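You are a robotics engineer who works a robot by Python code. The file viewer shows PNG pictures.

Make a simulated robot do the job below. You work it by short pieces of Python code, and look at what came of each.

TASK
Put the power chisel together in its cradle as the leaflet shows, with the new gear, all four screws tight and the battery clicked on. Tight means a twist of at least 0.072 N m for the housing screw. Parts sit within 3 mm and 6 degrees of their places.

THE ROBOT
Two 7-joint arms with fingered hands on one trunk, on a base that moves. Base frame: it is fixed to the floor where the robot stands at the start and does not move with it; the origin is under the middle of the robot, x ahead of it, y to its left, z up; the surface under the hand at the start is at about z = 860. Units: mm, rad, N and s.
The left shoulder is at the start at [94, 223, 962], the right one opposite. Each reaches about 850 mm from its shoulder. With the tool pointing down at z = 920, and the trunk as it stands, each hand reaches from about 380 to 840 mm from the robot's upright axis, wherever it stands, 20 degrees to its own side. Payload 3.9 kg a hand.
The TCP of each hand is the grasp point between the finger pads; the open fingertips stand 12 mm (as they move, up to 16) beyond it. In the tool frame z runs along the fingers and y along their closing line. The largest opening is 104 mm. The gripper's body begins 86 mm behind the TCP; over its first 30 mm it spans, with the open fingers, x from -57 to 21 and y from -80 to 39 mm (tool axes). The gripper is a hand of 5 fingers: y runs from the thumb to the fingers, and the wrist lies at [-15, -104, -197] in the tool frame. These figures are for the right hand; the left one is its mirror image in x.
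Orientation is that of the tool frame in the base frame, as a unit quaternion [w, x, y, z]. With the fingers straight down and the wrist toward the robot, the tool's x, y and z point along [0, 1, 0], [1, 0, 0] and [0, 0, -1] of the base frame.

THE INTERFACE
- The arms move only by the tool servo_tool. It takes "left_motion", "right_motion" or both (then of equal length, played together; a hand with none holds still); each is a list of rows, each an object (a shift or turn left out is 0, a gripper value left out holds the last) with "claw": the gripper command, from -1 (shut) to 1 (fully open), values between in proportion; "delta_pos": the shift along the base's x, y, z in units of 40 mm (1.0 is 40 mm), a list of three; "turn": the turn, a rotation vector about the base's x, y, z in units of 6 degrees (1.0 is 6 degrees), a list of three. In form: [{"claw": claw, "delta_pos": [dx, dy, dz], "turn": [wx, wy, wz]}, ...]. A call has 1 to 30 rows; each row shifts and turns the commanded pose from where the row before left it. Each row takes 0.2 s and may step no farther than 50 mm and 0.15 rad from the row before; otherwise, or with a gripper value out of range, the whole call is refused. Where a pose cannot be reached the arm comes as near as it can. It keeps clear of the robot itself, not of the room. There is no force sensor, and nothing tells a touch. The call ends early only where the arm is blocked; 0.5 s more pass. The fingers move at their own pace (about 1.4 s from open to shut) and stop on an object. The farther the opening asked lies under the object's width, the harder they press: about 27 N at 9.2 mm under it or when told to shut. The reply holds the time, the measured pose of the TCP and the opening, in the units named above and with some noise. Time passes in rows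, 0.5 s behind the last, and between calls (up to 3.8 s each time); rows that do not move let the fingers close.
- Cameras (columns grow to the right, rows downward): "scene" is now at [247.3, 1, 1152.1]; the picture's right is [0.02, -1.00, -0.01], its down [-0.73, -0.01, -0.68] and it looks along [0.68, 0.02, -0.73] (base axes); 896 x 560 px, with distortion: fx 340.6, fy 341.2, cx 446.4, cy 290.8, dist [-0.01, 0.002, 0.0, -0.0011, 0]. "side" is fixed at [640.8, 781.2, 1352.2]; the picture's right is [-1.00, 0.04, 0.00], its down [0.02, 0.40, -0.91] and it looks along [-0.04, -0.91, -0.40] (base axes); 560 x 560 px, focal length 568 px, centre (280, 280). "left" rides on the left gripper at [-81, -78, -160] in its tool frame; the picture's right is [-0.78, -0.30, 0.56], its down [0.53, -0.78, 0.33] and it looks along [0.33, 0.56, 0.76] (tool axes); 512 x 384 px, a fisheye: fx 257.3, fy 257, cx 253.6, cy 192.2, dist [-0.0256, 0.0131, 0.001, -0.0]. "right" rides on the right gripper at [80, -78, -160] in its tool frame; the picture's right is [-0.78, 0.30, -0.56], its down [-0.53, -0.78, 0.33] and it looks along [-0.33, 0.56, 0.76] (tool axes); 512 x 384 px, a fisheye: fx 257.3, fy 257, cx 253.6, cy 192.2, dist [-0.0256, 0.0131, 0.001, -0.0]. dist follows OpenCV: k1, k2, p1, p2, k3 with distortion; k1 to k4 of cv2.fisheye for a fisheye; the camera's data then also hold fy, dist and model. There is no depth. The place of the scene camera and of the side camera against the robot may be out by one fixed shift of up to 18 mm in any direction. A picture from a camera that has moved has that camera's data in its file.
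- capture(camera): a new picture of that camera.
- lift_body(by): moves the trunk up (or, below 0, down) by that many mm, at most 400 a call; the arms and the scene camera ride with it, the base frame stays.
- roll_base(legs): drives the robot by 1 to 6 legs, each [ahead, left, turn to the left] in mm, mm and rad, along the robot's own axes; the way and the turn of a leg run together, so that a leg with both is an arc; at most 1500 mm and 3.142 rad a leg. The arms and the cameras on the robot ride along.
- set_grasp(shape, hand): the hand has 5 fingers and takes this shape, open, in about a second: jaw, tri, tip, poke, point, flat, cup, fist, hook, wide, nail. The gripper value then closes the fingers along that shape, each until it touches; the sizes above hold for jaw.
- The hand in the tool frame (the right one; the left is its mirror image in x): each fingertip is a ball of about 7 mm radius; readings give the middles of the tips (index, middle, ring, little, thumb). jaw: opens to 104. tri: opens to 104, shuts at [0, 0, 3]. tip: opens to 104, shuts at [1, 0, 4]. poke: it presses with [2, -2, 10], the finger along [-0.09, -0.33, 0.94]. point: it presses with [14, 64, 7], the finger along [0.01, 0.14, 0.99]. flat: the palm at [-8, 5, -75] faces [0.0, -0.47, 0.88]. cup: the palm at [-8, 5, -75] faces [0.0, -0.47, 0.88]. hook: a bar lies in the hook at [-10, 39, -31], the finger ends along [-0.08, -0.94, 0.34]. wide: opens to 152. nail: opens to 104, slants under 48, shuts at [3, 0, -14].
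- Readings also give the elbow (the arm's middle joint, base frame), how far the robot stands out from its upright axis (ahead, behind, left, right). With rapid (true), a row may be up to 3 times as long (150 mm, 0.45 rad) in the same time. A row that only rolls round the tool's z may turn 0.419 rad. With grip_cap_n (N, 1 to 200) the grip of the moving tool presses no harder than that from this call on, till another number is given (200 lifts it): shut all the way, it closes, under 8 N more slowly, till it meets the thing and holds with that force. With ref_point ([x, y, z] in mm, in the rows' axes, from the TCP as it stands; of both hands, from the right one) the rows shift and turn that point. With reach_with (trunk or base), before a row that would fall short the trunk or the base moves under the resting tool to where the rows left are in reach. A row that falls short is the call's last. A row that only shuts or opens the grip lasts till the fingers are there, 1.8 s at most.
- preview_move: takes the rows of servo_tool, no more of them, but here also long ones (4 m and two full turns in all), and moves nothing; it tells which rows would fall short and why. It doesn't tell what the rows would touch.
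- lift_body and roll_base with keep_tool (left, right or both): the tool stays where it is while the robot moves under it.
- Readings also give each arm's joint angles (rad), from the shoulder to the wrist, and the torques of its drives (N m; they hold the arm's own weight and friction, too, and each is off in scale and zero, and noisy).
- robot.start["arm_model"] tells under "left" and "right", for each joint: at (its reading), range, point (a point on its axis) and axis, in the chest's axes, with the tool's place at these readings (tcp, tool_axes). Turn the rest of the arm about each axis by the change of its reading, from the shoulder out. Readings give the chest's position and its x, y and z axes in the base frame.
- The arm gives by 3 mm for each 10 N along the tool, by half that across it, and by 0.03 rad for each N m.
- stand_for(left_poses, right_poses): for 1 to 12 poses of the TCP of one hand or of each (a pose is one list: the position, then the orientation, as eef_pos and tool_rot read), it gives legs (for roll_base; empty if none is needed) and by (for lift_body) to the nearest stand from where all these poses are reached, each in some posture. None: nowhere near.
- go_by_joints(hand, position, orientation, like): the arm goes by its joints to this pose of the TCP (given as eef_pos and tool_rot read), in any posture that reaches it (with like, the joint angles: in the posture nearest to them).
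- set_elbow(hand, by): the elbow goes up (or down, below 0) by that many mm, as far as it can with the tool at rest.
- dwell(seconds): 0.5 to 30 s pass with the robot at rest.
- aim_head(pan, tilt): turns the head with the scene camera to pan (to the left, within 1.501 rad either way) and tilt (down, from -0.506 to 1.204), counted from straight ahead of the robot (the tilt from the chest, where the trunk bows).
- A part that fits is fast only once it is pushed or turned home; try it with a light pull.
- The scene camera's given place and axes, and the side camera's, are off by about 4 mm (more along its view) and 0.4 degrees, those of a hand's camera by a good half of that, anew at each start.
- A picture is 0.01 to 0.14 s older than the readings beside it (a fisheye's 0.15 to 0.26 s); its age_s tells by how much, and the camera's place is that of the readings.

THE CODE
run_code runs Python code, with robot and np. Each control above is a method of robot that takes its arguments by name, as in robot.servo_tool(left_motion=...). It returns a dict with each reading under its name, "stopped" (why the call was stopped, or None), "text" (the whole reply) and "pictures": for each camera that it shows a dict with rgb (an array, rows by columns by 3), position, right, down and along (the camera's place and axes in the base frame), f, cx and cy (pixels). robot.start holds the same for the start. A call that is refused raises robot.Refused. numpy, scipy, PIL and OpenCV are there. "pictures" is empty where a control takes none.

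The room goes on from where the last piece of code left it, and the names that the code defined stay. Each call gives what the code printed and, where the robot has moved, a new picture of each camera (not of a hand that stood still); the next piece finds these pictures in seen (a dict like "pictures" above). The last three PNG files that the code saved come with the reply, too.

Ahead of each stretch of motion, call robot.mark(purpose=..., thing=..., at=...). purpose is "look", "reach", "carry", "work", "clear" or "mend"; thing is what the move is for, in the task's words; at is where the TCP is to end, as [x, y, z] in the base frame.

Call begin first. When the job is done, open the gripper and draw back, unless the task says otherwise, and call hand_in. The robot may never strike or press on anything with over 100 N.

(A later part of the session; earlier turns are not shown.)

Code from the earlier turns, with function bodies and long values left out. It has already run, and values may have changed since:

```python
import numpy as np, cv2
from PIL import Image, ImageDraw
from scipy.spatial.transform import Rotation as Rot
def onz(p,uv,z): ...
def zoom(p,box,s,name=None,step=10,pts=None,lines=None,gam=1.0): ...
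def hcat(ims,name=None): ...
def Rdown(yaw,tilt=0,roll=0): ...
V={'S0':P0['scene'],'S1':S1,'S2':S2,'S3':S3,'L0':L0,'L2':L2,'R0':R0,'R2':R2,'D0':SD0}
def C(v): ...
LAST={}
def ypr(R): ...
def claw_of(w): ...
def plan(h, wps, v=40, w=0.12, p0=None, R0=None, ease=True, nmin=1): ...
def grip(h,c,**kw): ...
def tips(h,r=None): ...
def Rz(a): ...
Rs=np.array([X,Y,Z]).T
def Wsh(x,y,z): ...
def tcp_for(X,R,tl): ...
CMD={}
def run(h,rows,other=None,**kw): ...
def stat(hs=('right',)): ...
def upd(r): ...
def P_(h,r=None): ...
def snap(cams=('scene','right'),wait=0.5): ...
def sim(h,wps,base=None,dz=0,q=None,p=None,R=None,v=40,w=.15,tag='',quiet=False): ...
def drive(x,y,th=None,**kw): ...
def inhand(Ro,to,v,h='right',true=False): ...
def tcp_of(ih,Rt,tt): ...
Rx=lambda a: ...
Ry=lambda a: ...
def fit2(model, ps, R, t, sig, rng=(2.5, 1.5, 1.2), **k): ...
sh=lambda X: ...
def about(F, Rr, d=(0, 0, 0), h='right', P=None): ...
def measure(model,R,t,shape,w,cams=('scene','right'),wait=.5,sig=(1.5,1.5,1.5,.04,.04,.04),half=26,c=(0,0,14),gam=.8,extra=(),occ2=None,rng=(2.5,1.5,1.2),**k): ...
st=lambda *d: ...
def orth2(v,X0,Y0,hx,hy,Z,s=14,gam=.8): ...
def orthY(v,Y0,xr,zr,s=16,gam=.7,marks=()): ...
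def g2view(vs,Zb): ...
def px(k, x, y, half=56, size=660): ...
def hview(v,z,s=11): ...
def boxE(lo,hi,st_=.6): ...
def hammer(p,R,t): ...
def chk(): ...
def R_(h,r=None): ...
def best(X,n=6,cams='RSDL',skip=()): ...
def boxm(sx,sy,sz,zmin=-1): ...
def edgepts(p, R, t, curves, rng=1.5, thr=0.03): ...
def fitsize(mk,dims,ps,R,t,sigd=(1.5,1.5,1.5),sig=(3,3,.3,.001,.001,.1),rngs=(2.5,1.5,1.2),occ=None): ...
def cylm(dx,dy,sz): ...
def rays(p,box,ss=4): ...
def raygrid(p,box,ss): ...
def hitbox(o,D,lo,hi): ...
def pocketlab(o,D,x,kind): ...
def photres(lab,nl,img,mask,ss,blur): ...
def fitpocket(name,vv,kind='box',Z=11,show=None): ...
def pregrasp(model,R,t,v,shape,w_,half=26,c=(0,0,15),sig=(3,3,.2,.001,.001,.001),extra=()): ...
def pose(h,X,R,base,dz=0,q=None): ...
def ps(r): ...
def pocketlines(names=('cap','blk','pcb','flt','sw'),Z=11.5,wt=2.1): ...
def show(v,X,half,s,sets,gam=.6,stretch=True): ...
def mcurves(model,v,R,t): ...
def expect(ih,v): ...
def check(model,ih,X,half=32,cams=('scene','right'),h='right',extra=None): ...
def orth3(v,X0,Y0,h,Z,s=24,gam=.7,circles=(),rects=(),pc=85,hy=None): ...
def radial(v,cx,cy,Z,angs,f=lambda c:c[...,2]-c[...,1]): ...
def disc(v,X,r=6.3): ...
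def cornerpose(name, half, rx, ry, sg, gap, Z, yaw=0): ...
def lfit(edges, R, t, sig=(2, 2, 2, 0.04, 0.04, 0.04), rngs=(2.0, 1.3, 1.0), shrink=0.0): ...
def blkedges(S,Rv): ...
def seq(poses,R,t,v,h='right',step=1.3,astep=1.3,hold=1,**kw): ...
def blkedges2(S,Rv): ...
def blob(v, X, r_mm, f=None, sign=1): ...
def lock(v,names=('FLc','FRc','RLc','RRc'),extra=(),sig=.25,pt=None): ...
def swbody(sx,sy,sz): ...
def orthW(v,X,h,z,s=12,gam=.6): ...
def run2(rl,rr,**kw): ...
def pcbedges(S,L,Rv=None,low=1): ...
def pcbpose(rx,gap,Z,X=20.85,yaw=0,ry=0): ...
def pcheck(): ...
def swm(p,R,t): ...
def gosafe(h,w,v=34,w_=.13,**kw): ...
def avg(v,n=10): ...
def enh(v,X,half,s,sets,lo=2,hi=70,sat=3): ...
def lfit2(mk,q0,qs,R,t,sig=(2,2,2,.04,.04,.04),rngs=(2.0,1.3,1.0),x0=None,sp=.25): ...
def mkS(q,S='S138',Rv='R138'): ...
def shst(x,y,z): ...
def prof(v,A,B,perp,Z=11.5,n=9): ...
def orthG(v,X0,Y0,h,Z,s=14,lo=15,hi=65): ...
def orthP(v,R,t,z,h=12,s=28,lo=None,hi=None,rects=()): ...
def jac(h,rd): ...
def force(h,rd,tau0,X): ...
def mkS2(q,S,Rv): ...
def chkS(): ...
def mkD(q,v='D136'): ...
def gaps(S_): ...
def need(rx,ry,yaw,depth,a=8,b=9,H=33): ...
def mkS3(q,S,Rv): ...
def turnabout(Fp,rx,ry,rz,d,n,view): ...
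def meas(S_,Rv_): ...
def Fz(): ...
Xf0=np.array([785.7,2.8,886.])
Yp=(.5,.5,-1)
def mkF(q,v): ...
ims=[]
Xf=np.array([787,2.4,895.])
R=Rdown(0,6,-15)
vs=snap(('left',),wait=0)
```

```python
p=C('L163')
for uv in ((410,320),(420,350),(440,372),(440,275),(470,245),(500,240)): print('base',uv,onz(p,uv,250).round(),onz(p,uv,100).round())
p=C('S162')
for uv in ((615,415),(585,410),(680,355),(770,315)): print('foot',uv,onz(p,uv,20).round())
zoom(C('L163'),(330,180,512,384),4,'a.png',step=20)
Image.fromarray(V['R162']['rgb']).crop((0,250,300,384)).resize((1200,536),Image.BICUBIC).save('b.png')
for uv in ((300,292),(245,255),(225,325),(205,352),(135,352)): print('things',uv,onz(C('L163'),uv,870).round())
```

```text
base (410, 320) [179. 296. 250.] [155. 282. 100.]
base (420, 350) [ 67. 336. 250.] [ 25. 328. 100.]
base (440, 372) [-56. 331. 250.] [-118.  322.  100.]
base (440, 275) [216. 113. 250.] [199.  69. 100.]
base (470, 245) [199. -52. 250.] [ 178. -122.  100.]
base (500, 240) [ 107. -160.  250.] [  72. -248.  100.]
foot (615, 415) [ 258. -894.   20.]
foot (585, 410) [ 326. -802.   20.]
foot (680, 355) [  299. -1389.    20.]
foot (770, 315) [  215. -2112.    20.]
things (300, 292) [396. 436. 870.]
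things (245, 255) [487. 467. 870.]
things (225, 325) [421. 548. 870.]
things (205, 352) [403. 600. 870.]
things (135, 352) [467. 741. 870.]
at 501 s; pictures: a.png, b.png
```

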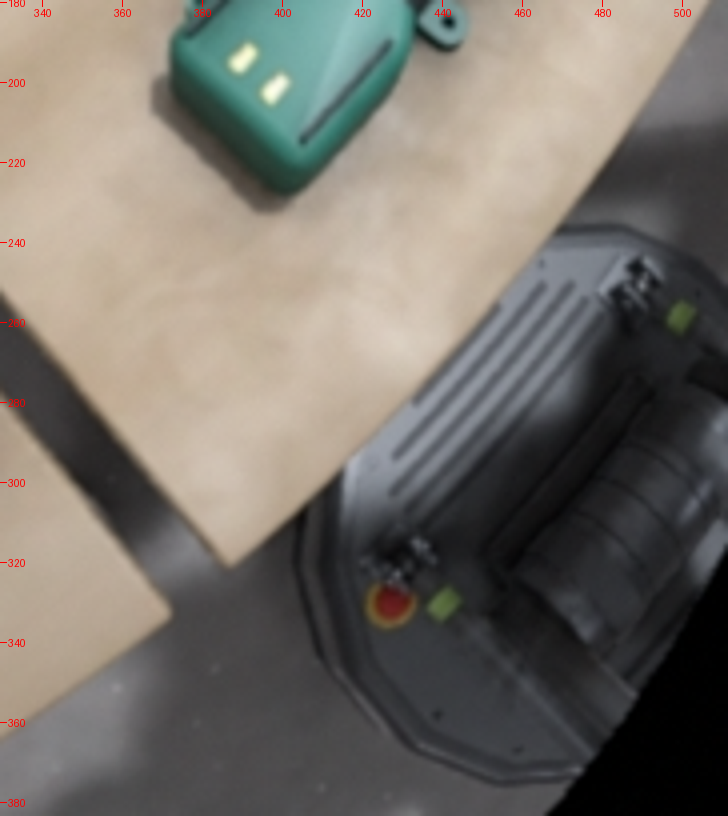

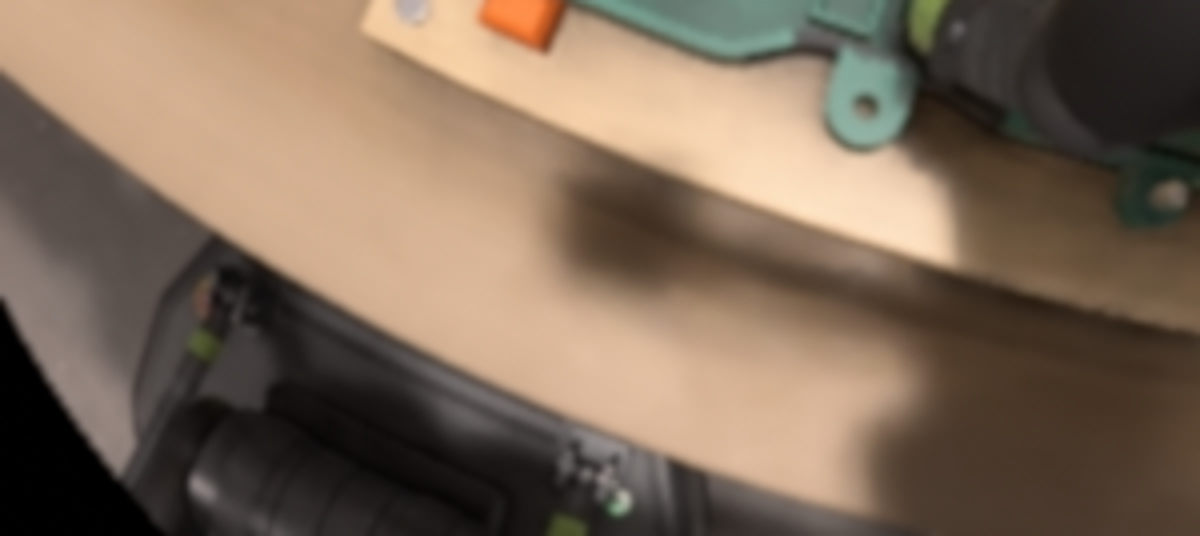

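```python
robot.mark(purpose='clear',thing='switch',at=[float(x) for x in P_('right')+[0,0,62]])
r=run('right',[dict(shst(0,0,1.5),claw=claw_of(20)),dict(shst(0,0,.5),claw=claw_of(27)),shst(0,0,0),shst(0,0,2)])
p0,R0=CMD['right']
r=gosafe('right',[(p0+[0,0,30],R0,claw_of(30)),(p0+[12,10,62],Rdown(0,3,14),claw_of(40))],v=18,w_=.08)
vs=snap(('scene','right'))
for v in vs: lock(v); avg(v,6)
R,t,q=lfit2(lambda q:[e for i,e in enumerate(mkS3(q,*vs)) if i not in(3,)],(7.8,8.8,33.5,4.94,5.84,48.3),(.3,.3,.01,.01,.01,.01),Rs,Wsh(0,122.7,4.5),sig=(1,1,1.5,.02,.02,.02))
hcat([show(v,Wsh(0,122,26),40,660,[((0,255,0),mcurves(swm,v,R,t)),((255,0,255),pocketlines(['sw','flt']))]) for v in vs],'a.png')
```

```text
rows 6 err [-1.23 -3.03 -0.09] [-0.1   0.   -0.12] meas-cmd [-1.23 -3.03 -0.09] [-0.1   0.   -0.12]
views ['S164', 'R164']
S164 6 holes; px before [ 0.5  0.3  0.5 -0.1  0.2  0.1  0.3  0.1 -0.1 -0.3 -0.  -0.3] after [ 0.3  0.4  0.3 -0.1  0.   0.1  0.1  0.1 -0.3 -0.3 -0.2 -0.3]
R164 3 holes; px before [-0.9  0.4 -0.3  0.2 -0.1  0.8] after [-0.2  0.1  0.1 -0.   0.   0. ]
res {0: [-0.3, -0.1, -0.4], 1: [], 2: [0.1, -0.3, 0.3], 3: [], 4: [0.4, -0.1], 5: [], 6: [0.5], 7: [0.2, 0.3], 8: [-0.1], 9: [0.0], 10: [], 11: [0.1, 0.2], 12: [], 13: [], 14: [], 15: [], 16: []}
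sd [0.55 0.92 0.5  1.08 0.78 1.39 0.31 0.41 0.01 0.01 0.01 0.01] q [ 7.92  8.14 33.5   4.94  5.84 48.3 ]
shell xyz [ -0.42 124.82   7.31] rot xyz deg [ 0.66 -1.72 -0.75]
at 505 s; pictures: scene, right, side, a.png
```

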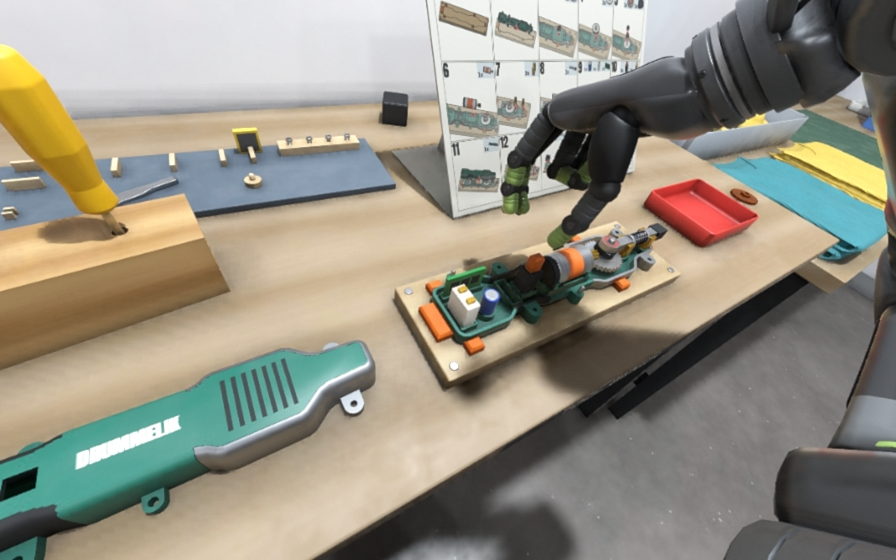

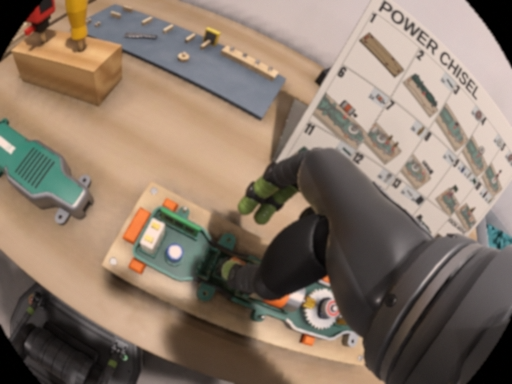

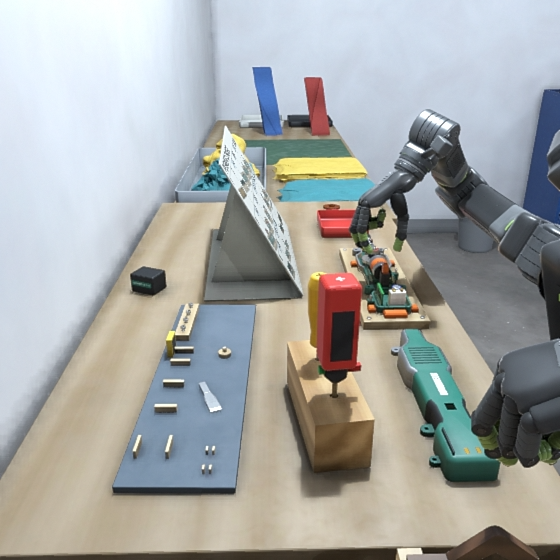

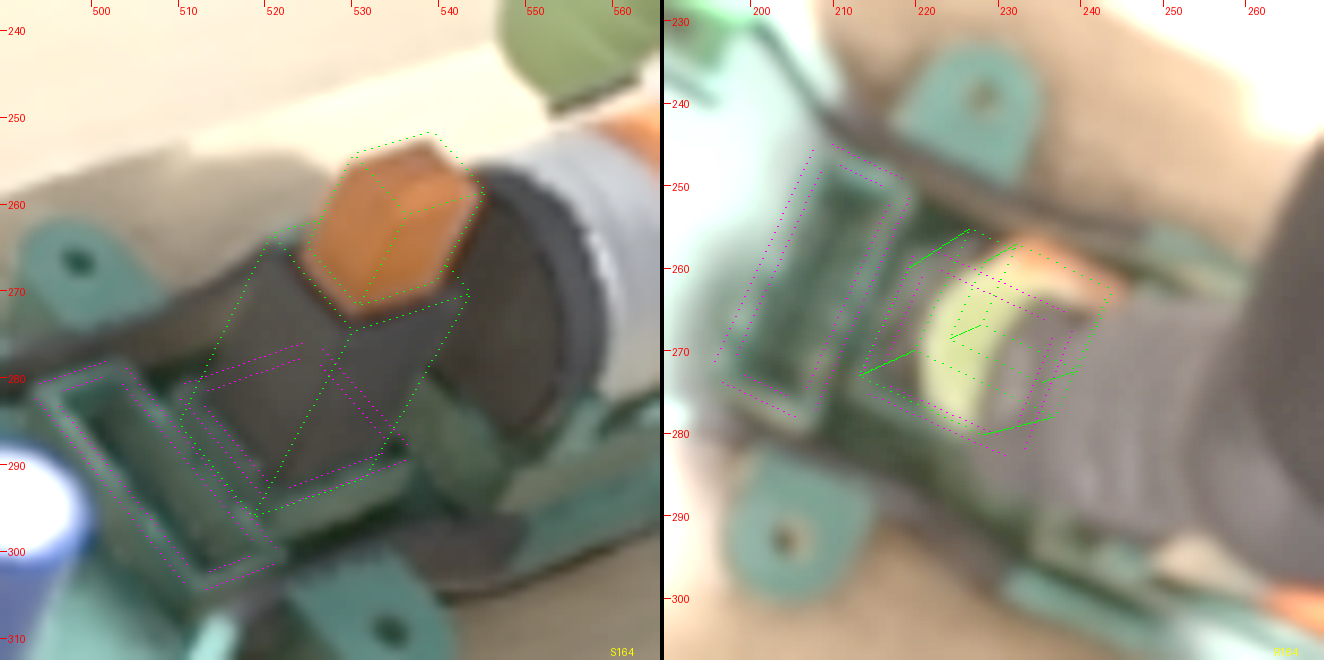

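```python
R,t,q=lfit2(lambda q:[e for i,e in enumerate(mkS3(q,*vs)) if e[0][0]=='S' and i not in(0,1,2,3)][:-1],(7.8,8.8,33.5,4.94,5.84,48.3),(.01,)*6,Rs,Wsh(-.16,122.7,4.8),sig=(.3,.3,2,.004,.004,.004))
robot.mark(purpose='reach',thing='filter',at=[787,2.4,893])
r=drive(68,152)
stat(('right','left'))
Rp=Rdown(86.4,2,-12)
TF=np.array([787,2.4,869.4])
pg=tcp_for(TF+[0,0,23],Rp,(0,-.7,3.5)); print(pg)
w=[(np.array([600,-60,985.]),Rdown(45,3,0),claw_of(46)),(pg+[-25,0,50],Rp,claw_of(46)),(pg+[-4,0,22],Rp,claw_of(46))]
sim('right',w)
print(robot.preview_move(right_motion=plan('right',w,40,.13,p0=CMD['right'][0],R0=CMD['right'][1])[:30])['text'][:300])
```

```text
res {0: [0.0], 1: [0.0, 0.1], 2: [], 3: [-0.1, -0.1], 4: [-0.8], 5: [-0.1, -0.1]}
sd [0.25 0.29 0.38 0.23 0.23 0.23 0.01 0.01 0.01 0.01 0.01 0.01] q [ 7.8   8.8  33.5   4.94  5.84 48.3 ]
shell xyz [ -0.02 122.79   4.21] rot xyz deg [-0.04  0.1   0.01]
base [ 69.7 149.6  -0. ]
right t 507.1 [ 457.43 -122.29  972.27] ypr [ 0.64  2.8  14.  ] open 35.9 q [ 2.28  1.42 -1.18  2.26  1.81 -1.59  0.99] m-c [0. 0. 0.]
left t 507.1 [ 461.09  481.9  1019.39] ypr [-15.35  -0.03 -10.21] open 14.4 q [ 2.3   1.46 -1.11  2.01  1.93 -1.67  0.5 ] m-c [0. 0. 0.]
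[786.33   3.27 895.8 ]
 rows 12 ikerr 0.000 margin (0.33, 4, 0) {'leafL': (46, 'fore', 11), 'leafT': (52, 'fore', 10)} q [ 2.01  0.32 -1.24  0.64  1.85 -1.5  -1.21] elbow [ 469. -158. 1020.]
every row is in reach
right fingertips at the last pose, as now bent (base frame): [[777.0, 32.0, 911.0], [793.0, 31.0, 915.0], [794.0, -1.0, 977.0], [804.0, -4.0, 986.0], [780.0, -22.0, 916.0]]
at 507 s; pictures: scene, right, left, side
```

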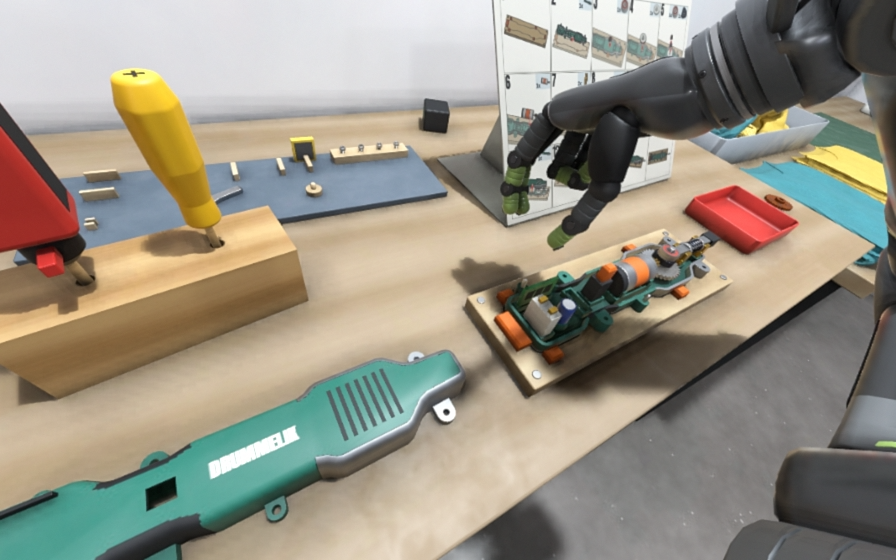

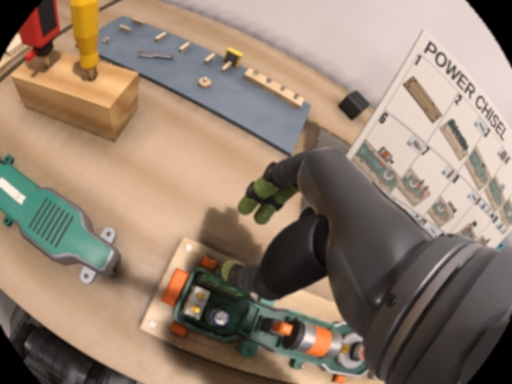

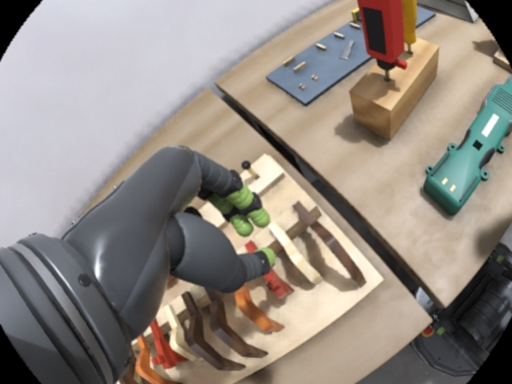

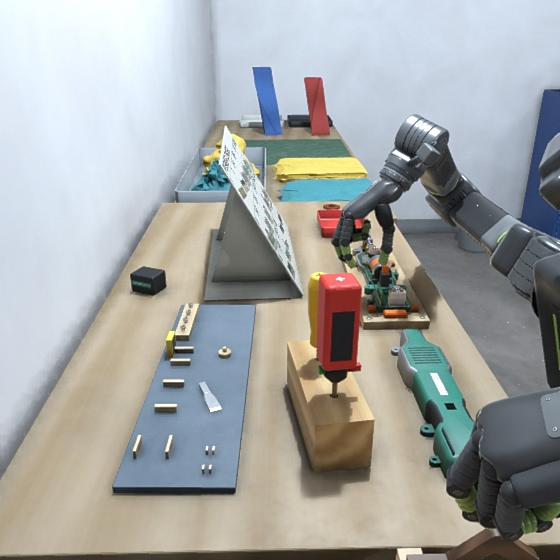

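```python
r=gosafe('right',w,v=40,w_=.13)
vs=snap(('right','scene','side')); 
for v in vs: avg(v,5)
Rf_,tf_,q=lfit2(lambda q:mkF(q,vs[0]),(4.6,15.1,30),(.1,.1,.3),Rz(-3.6),np.array([787,2.4,869.4]),sig=(3,3,.01,.001,.001,.05),rngs=(3,2,1.2,1))
print(tf_,np.degrees(Rot.from_matrix(Rf_).as_rotvec()),P_('right'),ypr(R_('right')),LAST['right_fingertips'])
fm=boxm(9,30,30)
hcat([show(v,Xf0+[0,0,12],45,500,[((255,0,255),mcurves(fm,v,Rf_,tf_))],gam=.8) for v in vs],'a.png')
```

```text
rows 15 err [-0.12  0.16 -0.7 ] [-0.17  0.26  0.08] meas-cmd [-0.12  0.16 -0.7 ] [-0.17  0.26  0.08]
views ['R165', 'S165', 'D165']
res {0: [0.1, 0.1, 0.0, 0.1, 0.0, 0.0, 0.0], 1: [0.1, 0.1, 0.1, 0.1, 0.1], 2: [0.2, 0.3], 3: [0.2], 4: [-0.0, -0.0, -0.0, -0.0, -0.0, -0.1], 5: [], 6: []}
sd [0.24 0.21 0.01 0.06 0.06 0.58 0.08 0.12 0.31] q [ 5.2  15.18 30.07]
shell xyz [376.58 329.32  -8.6 ] rot xyz deg [ 0.   -0.   -1.78]
[785.08   2.75 869.4 ] [ 0.   -0.   -2.86] [782.16   3.35 916.97] [ 86.06   2.13 -11.73] [[7.8, 30.6, 3.7], [-8.7, 30.6, 4.4], [-25.2, -6.7, -54.7], [-36.3, -8.5, -61.4], [0.3, -31.6, 3.1]]
at 512 s; pictures: scene, right, side, a.png
```

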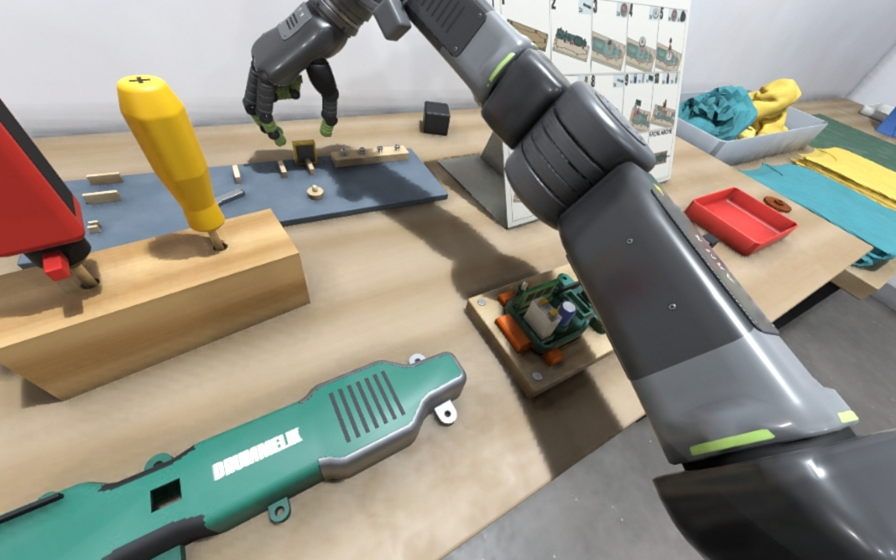

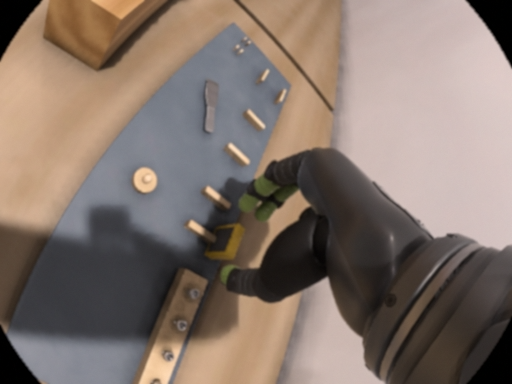

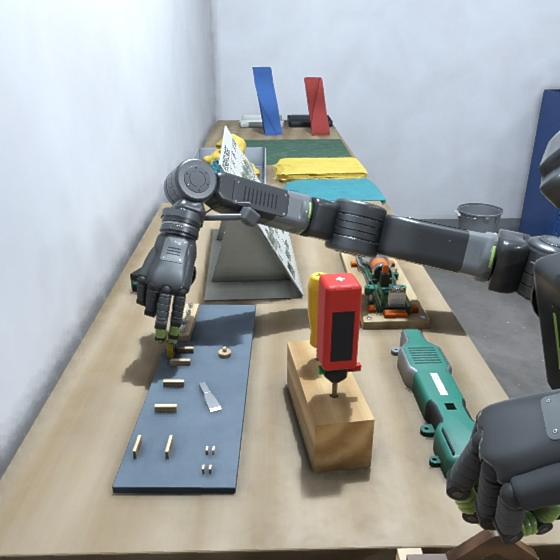

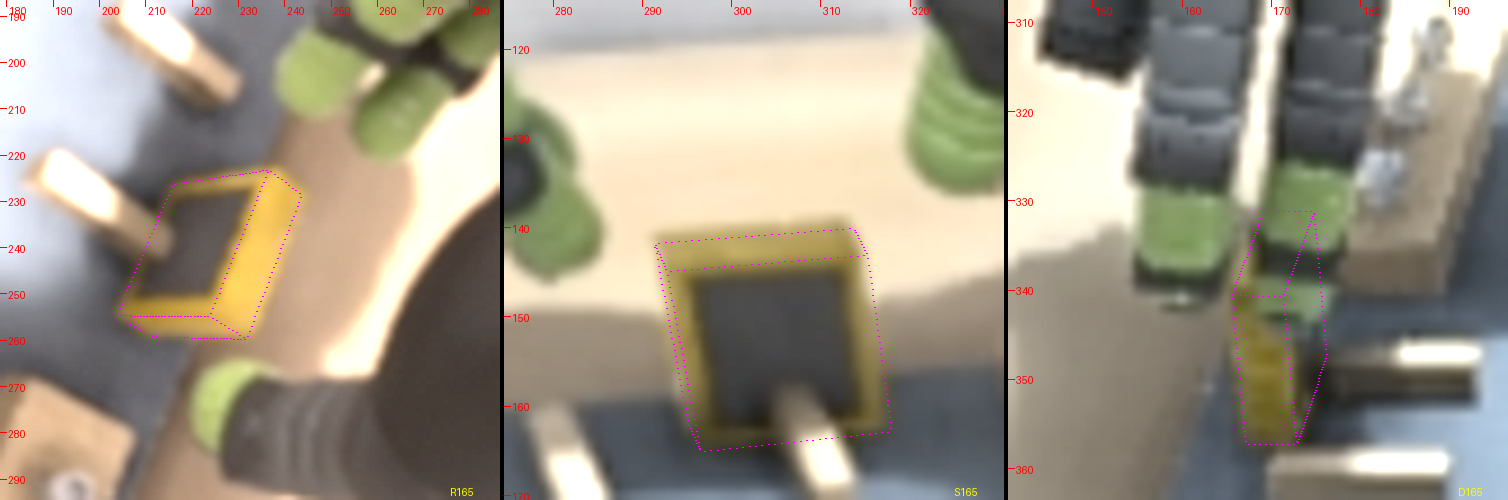

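```python
TF=np.array([785.3,2.75,869.4]); Rp=Rdown(87,2,-12)
pg=tcp_for(TF+[0,0,23],Rp,(0,-.7,3.5)); print(pg)
off=P_('right')-CMD['right'][0]
r=gosafe('right',[(pg-off+[0,0,10],Rp,claw_of(42)),(pg-off,Rp,claw_of(40))],v=9,w_=.1,hold=1)
print(P_('right')-pg)
r=grip('right',-1,grip_cap_n=14)
stat(); print(LAST['right_fingertips'])
vs=snap(('right','scene','side'),wait=0)
for v in vs: avg(v,5)
hcat([show(v,Xf0+[0,0,4],40,500,[((255,0,255),mcurves(fm,v,Rz(-3),TF))],gam=.8) for v in vs],'a.png')
```

```text
[784.62   3.61 895.8 ]
Traceback (most recent call last):
  File "code339", line 5, in <module>
    r=gosafe('right',[(pg-off+[0,0,10],Rp,claw_of(42)),(pg-off,Rp,claw_of(40))],v=9,w_=.1,hold=1)
  File "code280", line 10, in gosafe
    return go(h,w,v=v,w=w_,**kw)
TypeError: 'numpy.ndarray' object is not callable
at 513 s; pictures: scene, right, side
```

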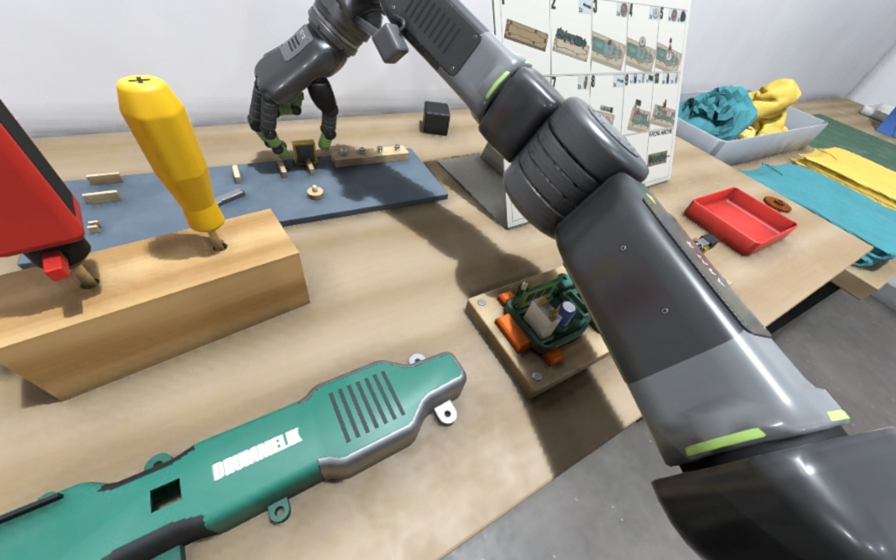

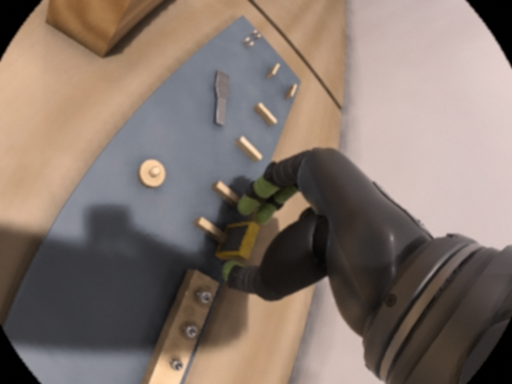

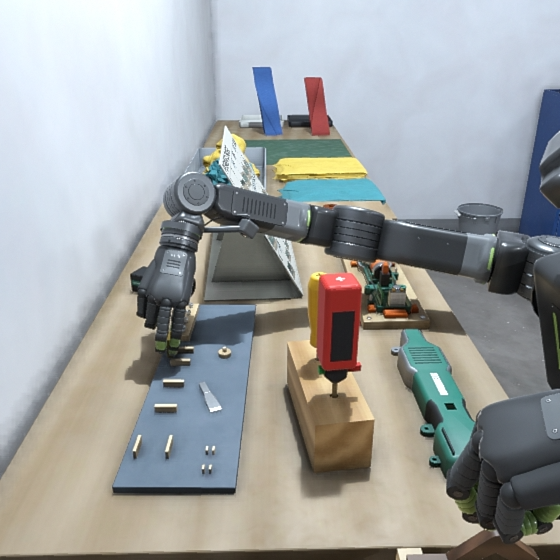

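```python
chk(); print(callable(off), CMD['right'][0], P_('right'), pg)
vs=snap(('right','scene','side'),wait=0)
for v in vs: avg(v,5)
Rf_,tf_,q=lfit2(lambda q:mkF(q,vs[0]),(4.6,15.1,30),(.1,.1,.3),Rz(-3.),TF,sig=(2,2,.01,.001,.001,.03),rngs=(2,1.2,1))
print(tf_,tips('right').round(1) if hasattr(tips('right'),'round') else tips('right'))
hcat([show(v,Xf0+[0,0,4],40,500,[((255,0,255),mcurves(fm,v,Rf_,tf_))],gam=.8) for v in vs],'a.png')
```

```text
restored ['off']
True [784.79   3.53 896.62] [783.31   4.8  897.41] [784.62   3.61 895.8 ]
views ['R166', 'S166', 'D166']
res {0: [0.2, 0.1, 0.1, 0.0, -0.0, 0.0], 1: [0.1, 0.3, 0.3, 0.2, 0.0], 2: [0.0, 0.1], 3: [-0.0, -0.4], 4: [-0.2, -0.1, -0.1, -0.1, -0.1], 5: [], 6: []}
sd [0.26 0.18 0.01 0.06 0.06 0.6  0.08 0.12 0.31] q [ 5.19 14.78 29.94]
shell xyz [376.13 330.38  -8.6 ] rot xyz deg [-0.01 -0.01 -2.9 ]
[784.65   3.81 869.4 ] [[777.7  31.5 891.2]
 [794.5  30.5 894.1]
 [796.6  -0.5 956.3]
 [806.   -2.6 965.2]
 [782.5 -23.1 895.3]]
at 513 s; pictures: a.png
```

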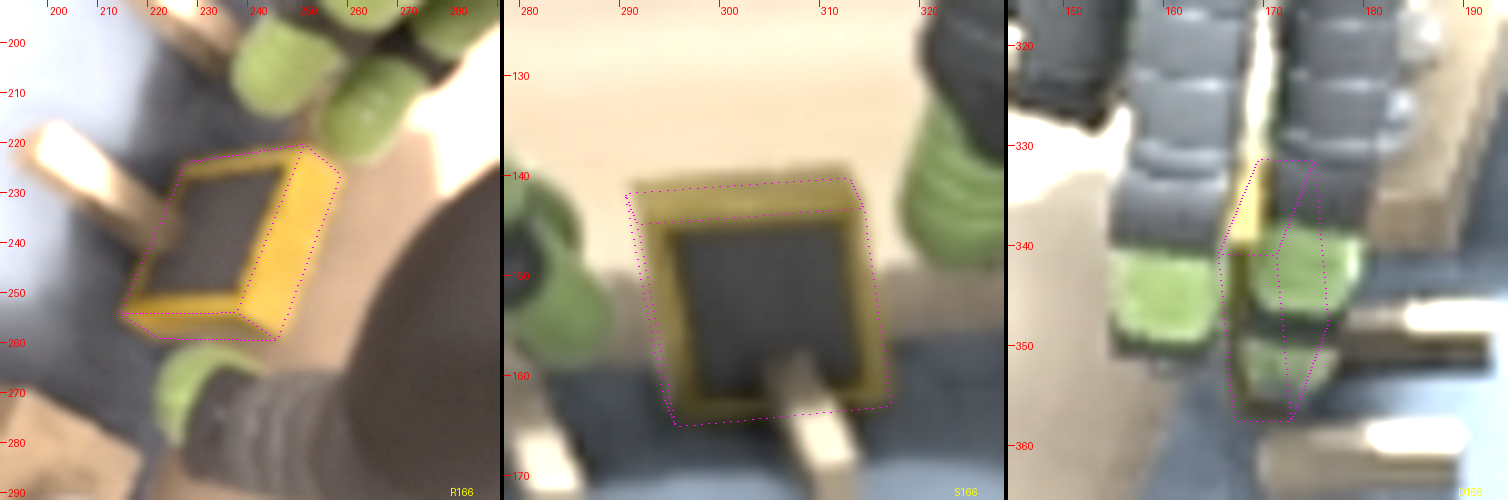

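```python
r=grip('right',-1,grip_cap_n=14)
stat(); print(LAST['right_fingertips'])
robot.mark(purpose='carry',thing='filter',at=[float(x) for x in Wsh(0,144.8,33)])
p0,R0=CMD['right']
r=gosafe('right',[(p0+[0,0,12],R0,None),(p0+[-10,0,45],R0,None)],v=14,w_=.1)
vs=snap(('right','scene','side'))
for v in vs: avg(v,5)
ihF=inhand(Rf_,tf_+[.3,0,0],'R166')
Re,te=V[vs[0]]['right_R']@ihF[0],V[vs[0]]['right_P']+V[vs[0]]['right_R']@ihF[1]
hcat([show(v,te+[0,0,18],40,500,[((255,0,255),mcurves(fm,v,Re,te))],gam=.8) for v in vs],'a.png'); print(LAST['right_opening'])
```

```text
right t 514.0 [783.37   4.94 897.3 ] ypr [ 86.35   2.17 -11.67] open 24.7 q [ 1.95  0.34 -1.18  0.69  1.79 -1.49 -1.2 ] m-c [-1.41  1.41  0.68]
[[7.8, 12.8, 2.8], [-8.9, 18.8, 3.6], [-23.8, -7.3, -57.9], [-35.0, -7.4, -63.8], [0.6, -18.6, 1.9]]
rows 5 err [0.3  1.87 0.58] [-0.09  0.25 -0.14] meas-cmd [0.3  1.87 0.58] [-0.09  0.25 -0.14]
views ['R167', 'S167', 'D167']
20.4
at 516 s; pictures: scene, right, side, a.png
```

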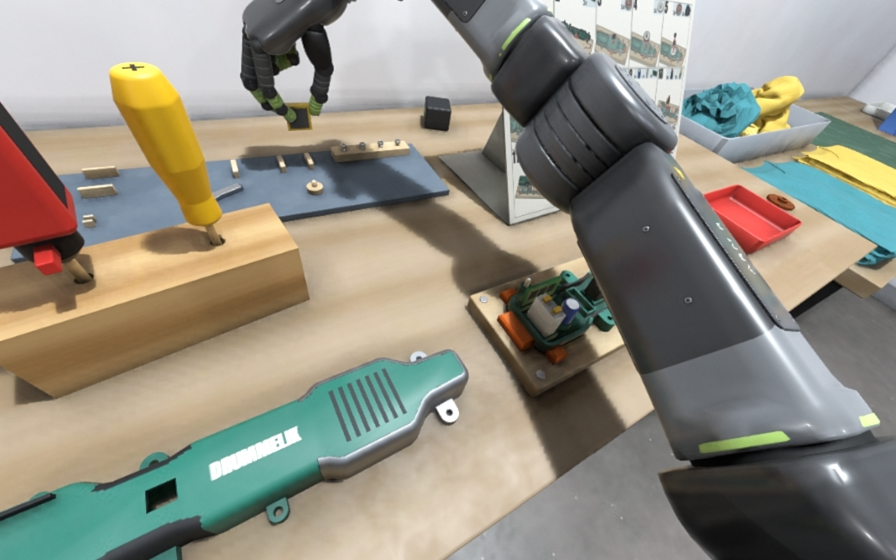

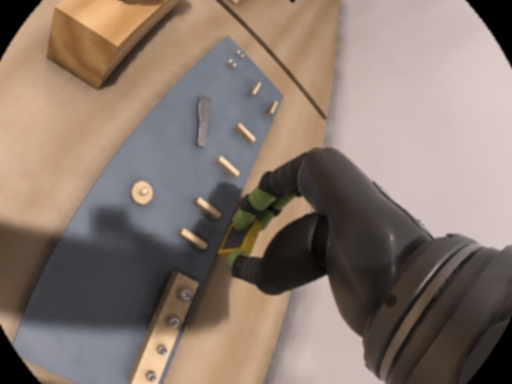

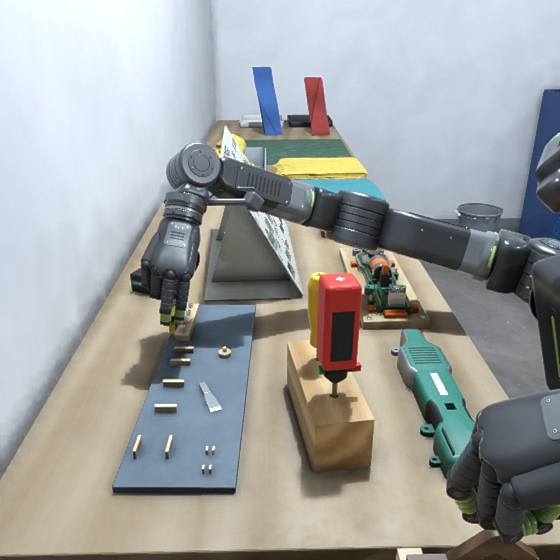

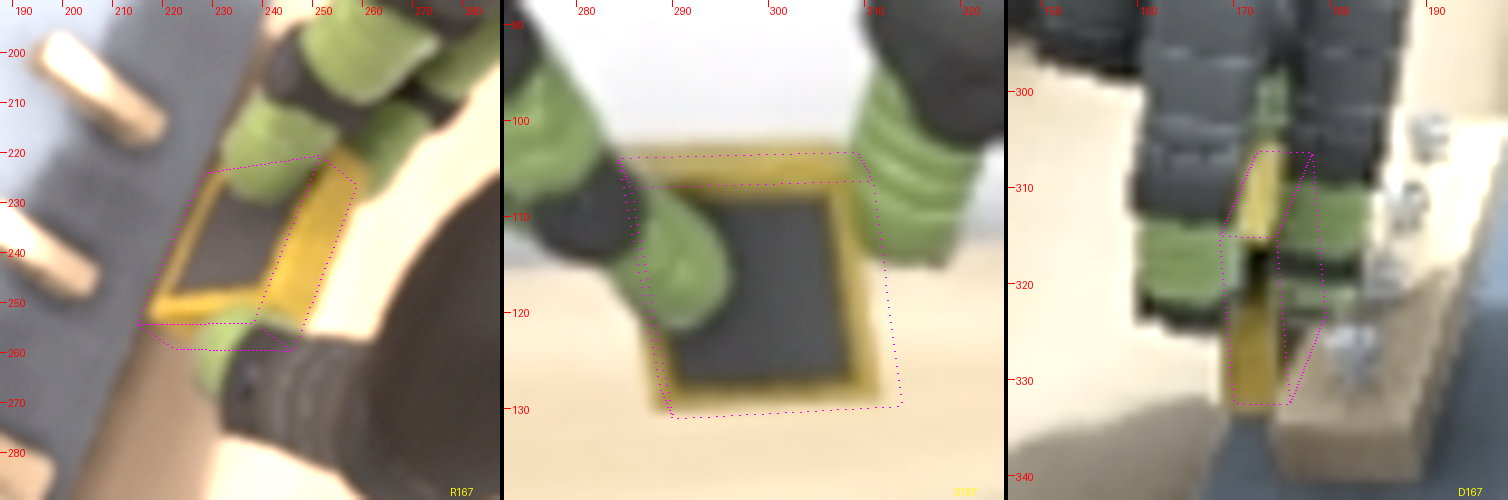

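```python
print(LAST['right_fingertips'],LAST['right_opening'])
v0=vs
vs=snap(('right','scene','side'),wait=1.0); print(LAST['right_fingertips'],LAST['right_opening'])
for v in vs: avg(v,5)
def mkFh(q,v):
    a,b,H=q
    return [(v,(a,-b+6,H),(a,b-6,H),(0,0,H),None),(v,(-a,-b+4,H),(-a,b-6,H),(0,0,H),1),(v,(-a,-b+2,0),(-a,b-4,0),(-a,0,15),Yp),(v,(-a,-b,2),(-a,-b,H-8),(-a,-b-3,15),1)]
hcat([show(v,te+[0,0,18],34,500,[],gam=.8) for v in (v0[0],vs[0],vs[1])],'a.png')
```

```text
[[8.1, 12.1, 3.0], [-8.8, 20.9, 4.1], [-24.7, -4.9, -64.9], [-37.1, -5.4, -70.8], [-1.3, -18.6, 2.5]] 20.4
views ['R168', 'S168', 'D168']
[[8.1, 12.1, 3.0], [-8.1, 20.1, 4.0], [-25.2, -3.6, -65.4], [-37.1, -5.4, -70.8], [-0.5, -19.0, 1.7]] 23.6
at 517 s; pictures: scene, right, side, a.png
```

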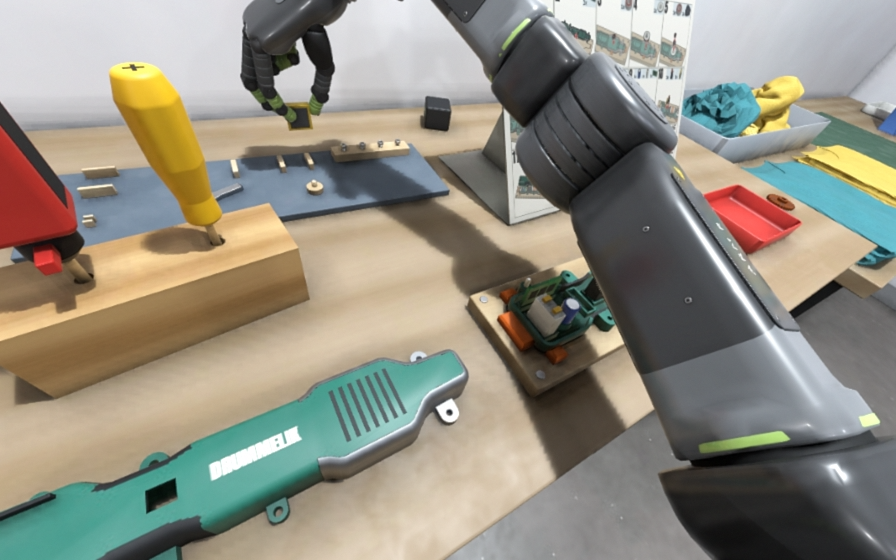

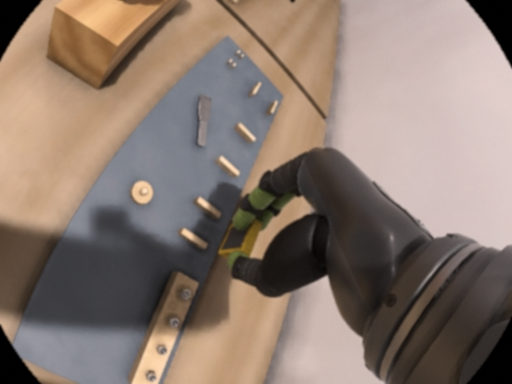

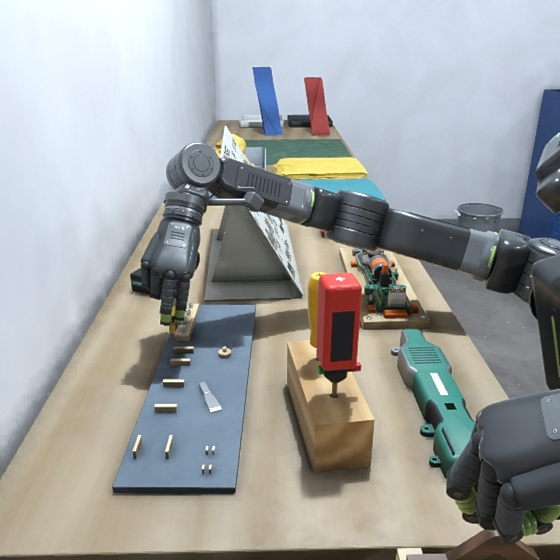

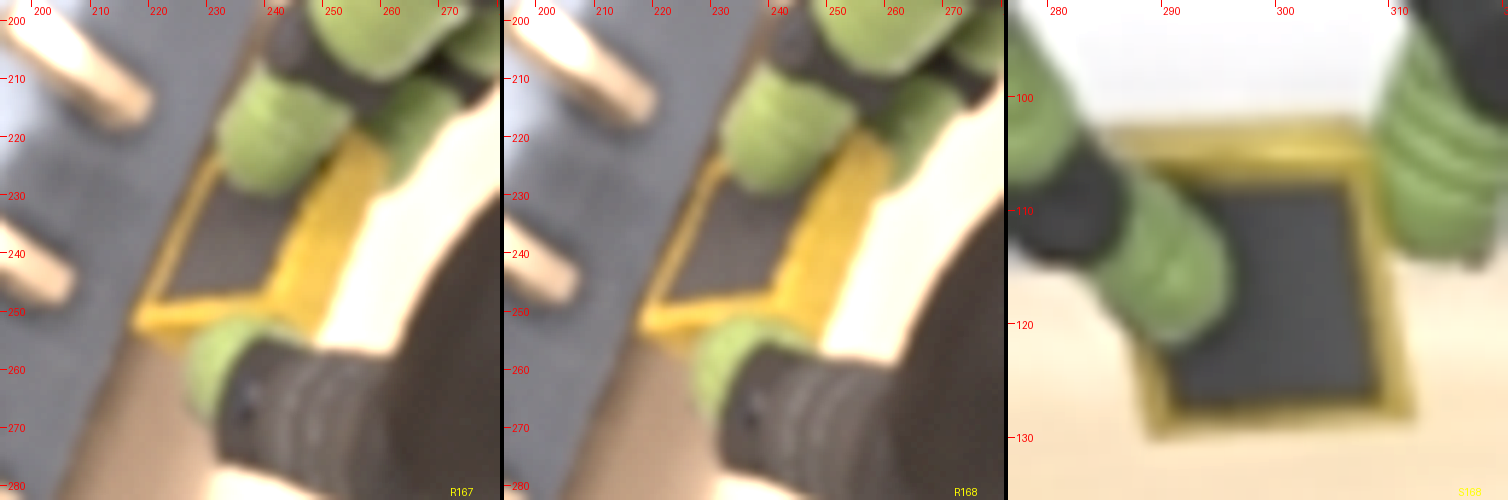

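```python
Re,te=V['R168']['right_R']@ihF[0],V['R168']['right_P']+V['R168']['right_R']@ihF[1]
def mkFh(q,v):
    a,b,H=q
    return [(v,(a,-b+2,H),(a,b-10,H),(0,0,H),(0,0,-1)),(v,(-a,-b+2,H),(-a,b-12,H),(0,0,H),1),(v,(-a,-b+1,0),(-a,b-4,0),(-a,0,15),Yp),(v,(-a,-b,1),(-a,-b,10),(-a,-b+3,15),1),(v,(-a+1,b,H),(a-1,b,H),(0,0,H),(1,-.5,-.5))]
def mkFs(q,v):
    a,b,H=q
    return [(v,(-a,-b+1,0),(-a,b-1,0),(-a,0,15),-1),(v,(-a,-b,1),(-a,-b,14),(-a,0,15),-1),(v,(a,-b+2,H),(a,b-2,H),(0,0,H),-1)]
Rf2,tf2,q=lfit2(lambda q:mkFh(q,'R168'),(4.6,15.0,30),(.1,.1,.1),Re,te+[.5,2.5,0],sig=(2,2,1,.04,.03,.04),rngs=(2.5,1.5,1))
print(tf2-te,np.degrees(Rot.from_matrix(Rf2).as_rotvec()))
hcat([show(v,te+[0,0,18],34,500,[((255,0,255),mcurves(fm,v,Rf2,tf2))],gam=.8) for v in vs],'a.png')
ihF=inhand(Rf2,tf2,'R168')
RFt=Rs@Rz(-90)
def fpose(X,Y,Z,ry=0,rx=0,yaw=0):
    # filter pose: centre of its low (far) bottom edge at X,Y,Z
    R=Rs@Rz(yaw)@Rx(rx)@Ry(ry)@Rz(-90); return R,Wsh(X,Y,Z)-R@np.array([0,15,0])
hv=tcp_of(ihF,*fpose(13.5,144.8,17,6)); print(sh(hv[0]),ypr(hv[1]))
for b in ((0,110),(-20,110),(0,150),(20,150)):
    print(b,ps(pose('right',hv[0],hv[1],b)),ps(pose('right',*tcp_of(ihF,*fpose(15,144.8,4,0)),b)))
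w=[(np.array([660,-30,975.]),Rdown(60,3,-12),None),(np.array([520,-120,962.]),hv[1],None)]
sim('right',w)
```

```text
res {0: [-0.1, 0.1, 0.1, 0.2], 1: [0.2, 0.2, 0.1, -0.2], 2: [-0.1, 0.2, 0.1, 0.0, 0.0, 0.0], 3: [0.3, 0.1], 4: [0.3]}
sd [1.48 0.94 2.15 2.11 0.6  1.41 0.13 0.17 0.1 ] q [ 5.   15.11 30.03]
shell xyz [366.78 330.7   41.22] rot xyz deg [-1.16 -3.76 -3.13]
[-1.34 -0.05  4.88] [-1.2  -3.75 -4.2 ]
[  1.52 143.71  41.51] [-0.3   6.96 -7.93]
(0, 110) ok  m0.20(j4) cl 163 leafL/little ok  m0.09(j4) cl 164 leafL/little
(-20, 110) ok  m0.26(j4) cl 163 leafL/little ok  m0.15(j4) cl 164 leafL/little
(0, 150) ok  m0.24(j4) cl 163 leafL/little ok  m0.13(j4) cl 164 leafL/little
(20, 150) ok  m0.19(j4) cl 163 leafL/little ok  m0.08(j4) cl 164 leafL/little
 rows 11 ikerr 0.000 margin (0.2, 6, 10) {'leafL': (56, 'fore', 0), 'leafT': (58, 'fore', 0)} q [ 2.34  1.09 -1.38  2.1   1.56 -1.8   0.92] elbow [ 310. -351. 1046.]
at 517 s; pictures: a.png
```

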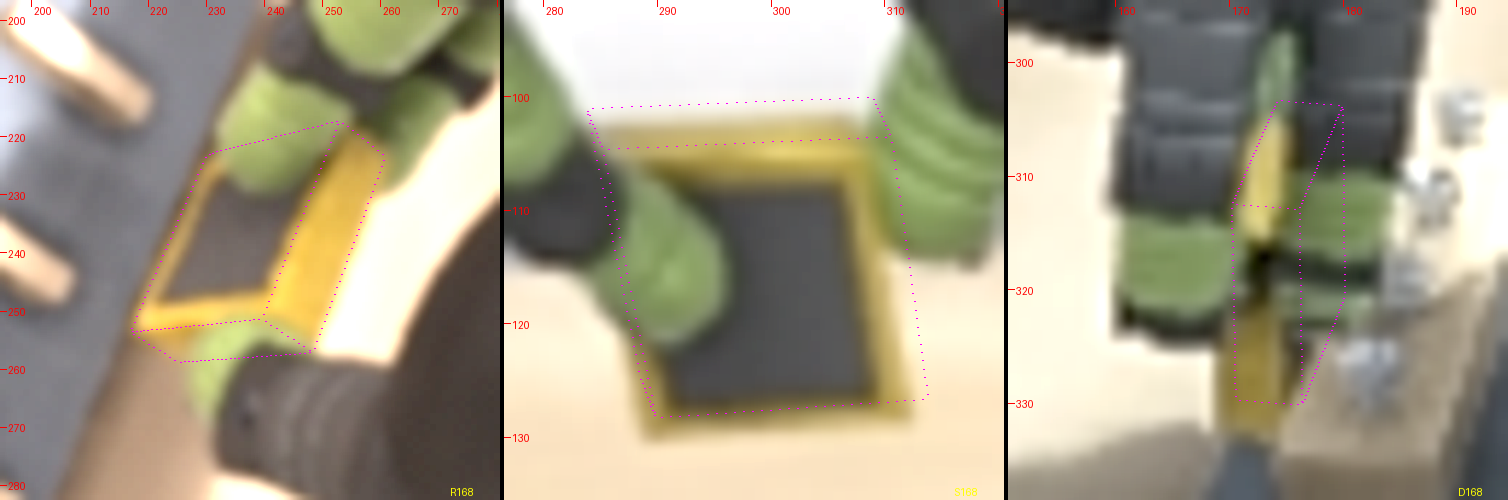

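```python
Rf2,tf2,q=lfit2(lambda q:mkFh(q,'R168'),(4.8,15.0,30),(.1,.1,.1),Re,te+[.5,2.5,0],sig=(2,2,.05,.04,.03,.04),rngs=(2.5,1.5,1))
print(tf2-te,np.degrees(Rot.from_matrix(Rf2).as_rotvec()))
ihF=inhand(Rf2,tf2,'R168')
hv=tcp_of(ihF,*fpose(13.5,144.8,19,6)); print(sh(hv[0]),ypr(hv[1]))
w=[(np.array([660,-30,975.]),Rdown(60,3,-12),None),(np.array([510,-125,962.]),hv[1],None)]
r=gosafe('right',w,v=36,w_=.13)
r=drive(-10,110)
print(P_('right'),LAST['right_opening'],LAST['right_fingertips'])
r=gosafe('right',[(hv[0]+[0,0,25],hv[1],None),(hv[0]+[0,0,4],hv[1],None)],v=14,w_=.1)
r=upd(robot.aim_head(pan=-0.7,tilt=0.65))
vs,Re,te=check(fm,ihF,Wsh(0,144,32),half=42,extra=pocketlines(['flt']))
for v in vs: avg(v,8)
```

```text
res {0: [-0.0, 0.1, 0.1, 0.2], 1: [0.0, 0.2, 0.1, -0.1], 2: [-0.2, 0.1, 0.1, 0.0, 0.0, 0.0], 3: [0.1, -0.1], 4: []}
sd [0.16 0.53 0.05 1.78 0.36 1.26 0.09 0.1  0.1 ] q [ 5.24 15.   30.01]
shell xyz [370.04 332.06  36.34] rot xyz deg [ 0.03 -2.58 -3.  ]
[1.95 1.26 0.  ] [ 0.01 -2.58 -4.07]
[  0.99 147.16  48.61] [-0.44  8.14 -9.15]
rows 14 err [-1.82 -1.84  0.74] [-0.02  0.16  0.02] meas-cmd [-1.82 -1.84  0.74] [-0.02  0.16  0.02]
base [-12.9  109.    -0.01]
[ 429.62 -165.89  962.93] 22.4 [[10.0, 11.6, 3.2], [-9.3, 20.3, 2.9], [-25.2, -3.6, -65.4], [-37.1, -5.4, -70.8], [-0.8, -18.7, 2.2]]
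rows 5 err [-1.17 -0.56 -1.08] [ 0.08 -0.23  0.16] meas-cmd [-1.17 -0.56 -1.08] [ 0.08 -0.23  0.16]
views ['S169', 'R169']
S169 5 holes; px before [ 0.4  0.1  0.3 -0.   0.2  0.1  0.5  0.1 -0.1 -0.2] after [ 0.1  0.1  0.   0.  -0.1  0.   0.2  0.1 -0.3 -0.2]
R169 4 holes; px before [ 0.5 -0.   1.1 -0.1  0.9  0.3  0.9 -0.1] after [-0.2  0.1  0.2  0.1  0.1  0.1 -0.  -0.2]
expected shell xyz [ -2.28 143.86  24.32] rot xyz deg [ -4.54   4.53 -89.83]
hand [  0.02 146.22  52.38] true-cmd [-0.99 -0.92 -0.23] open 22.1 torques [10.57, -2.21, 4.71, -1.38, -0.28, 0.29, 0.0]
at 525 s; pictures: scene, right, left, side, a.png
```

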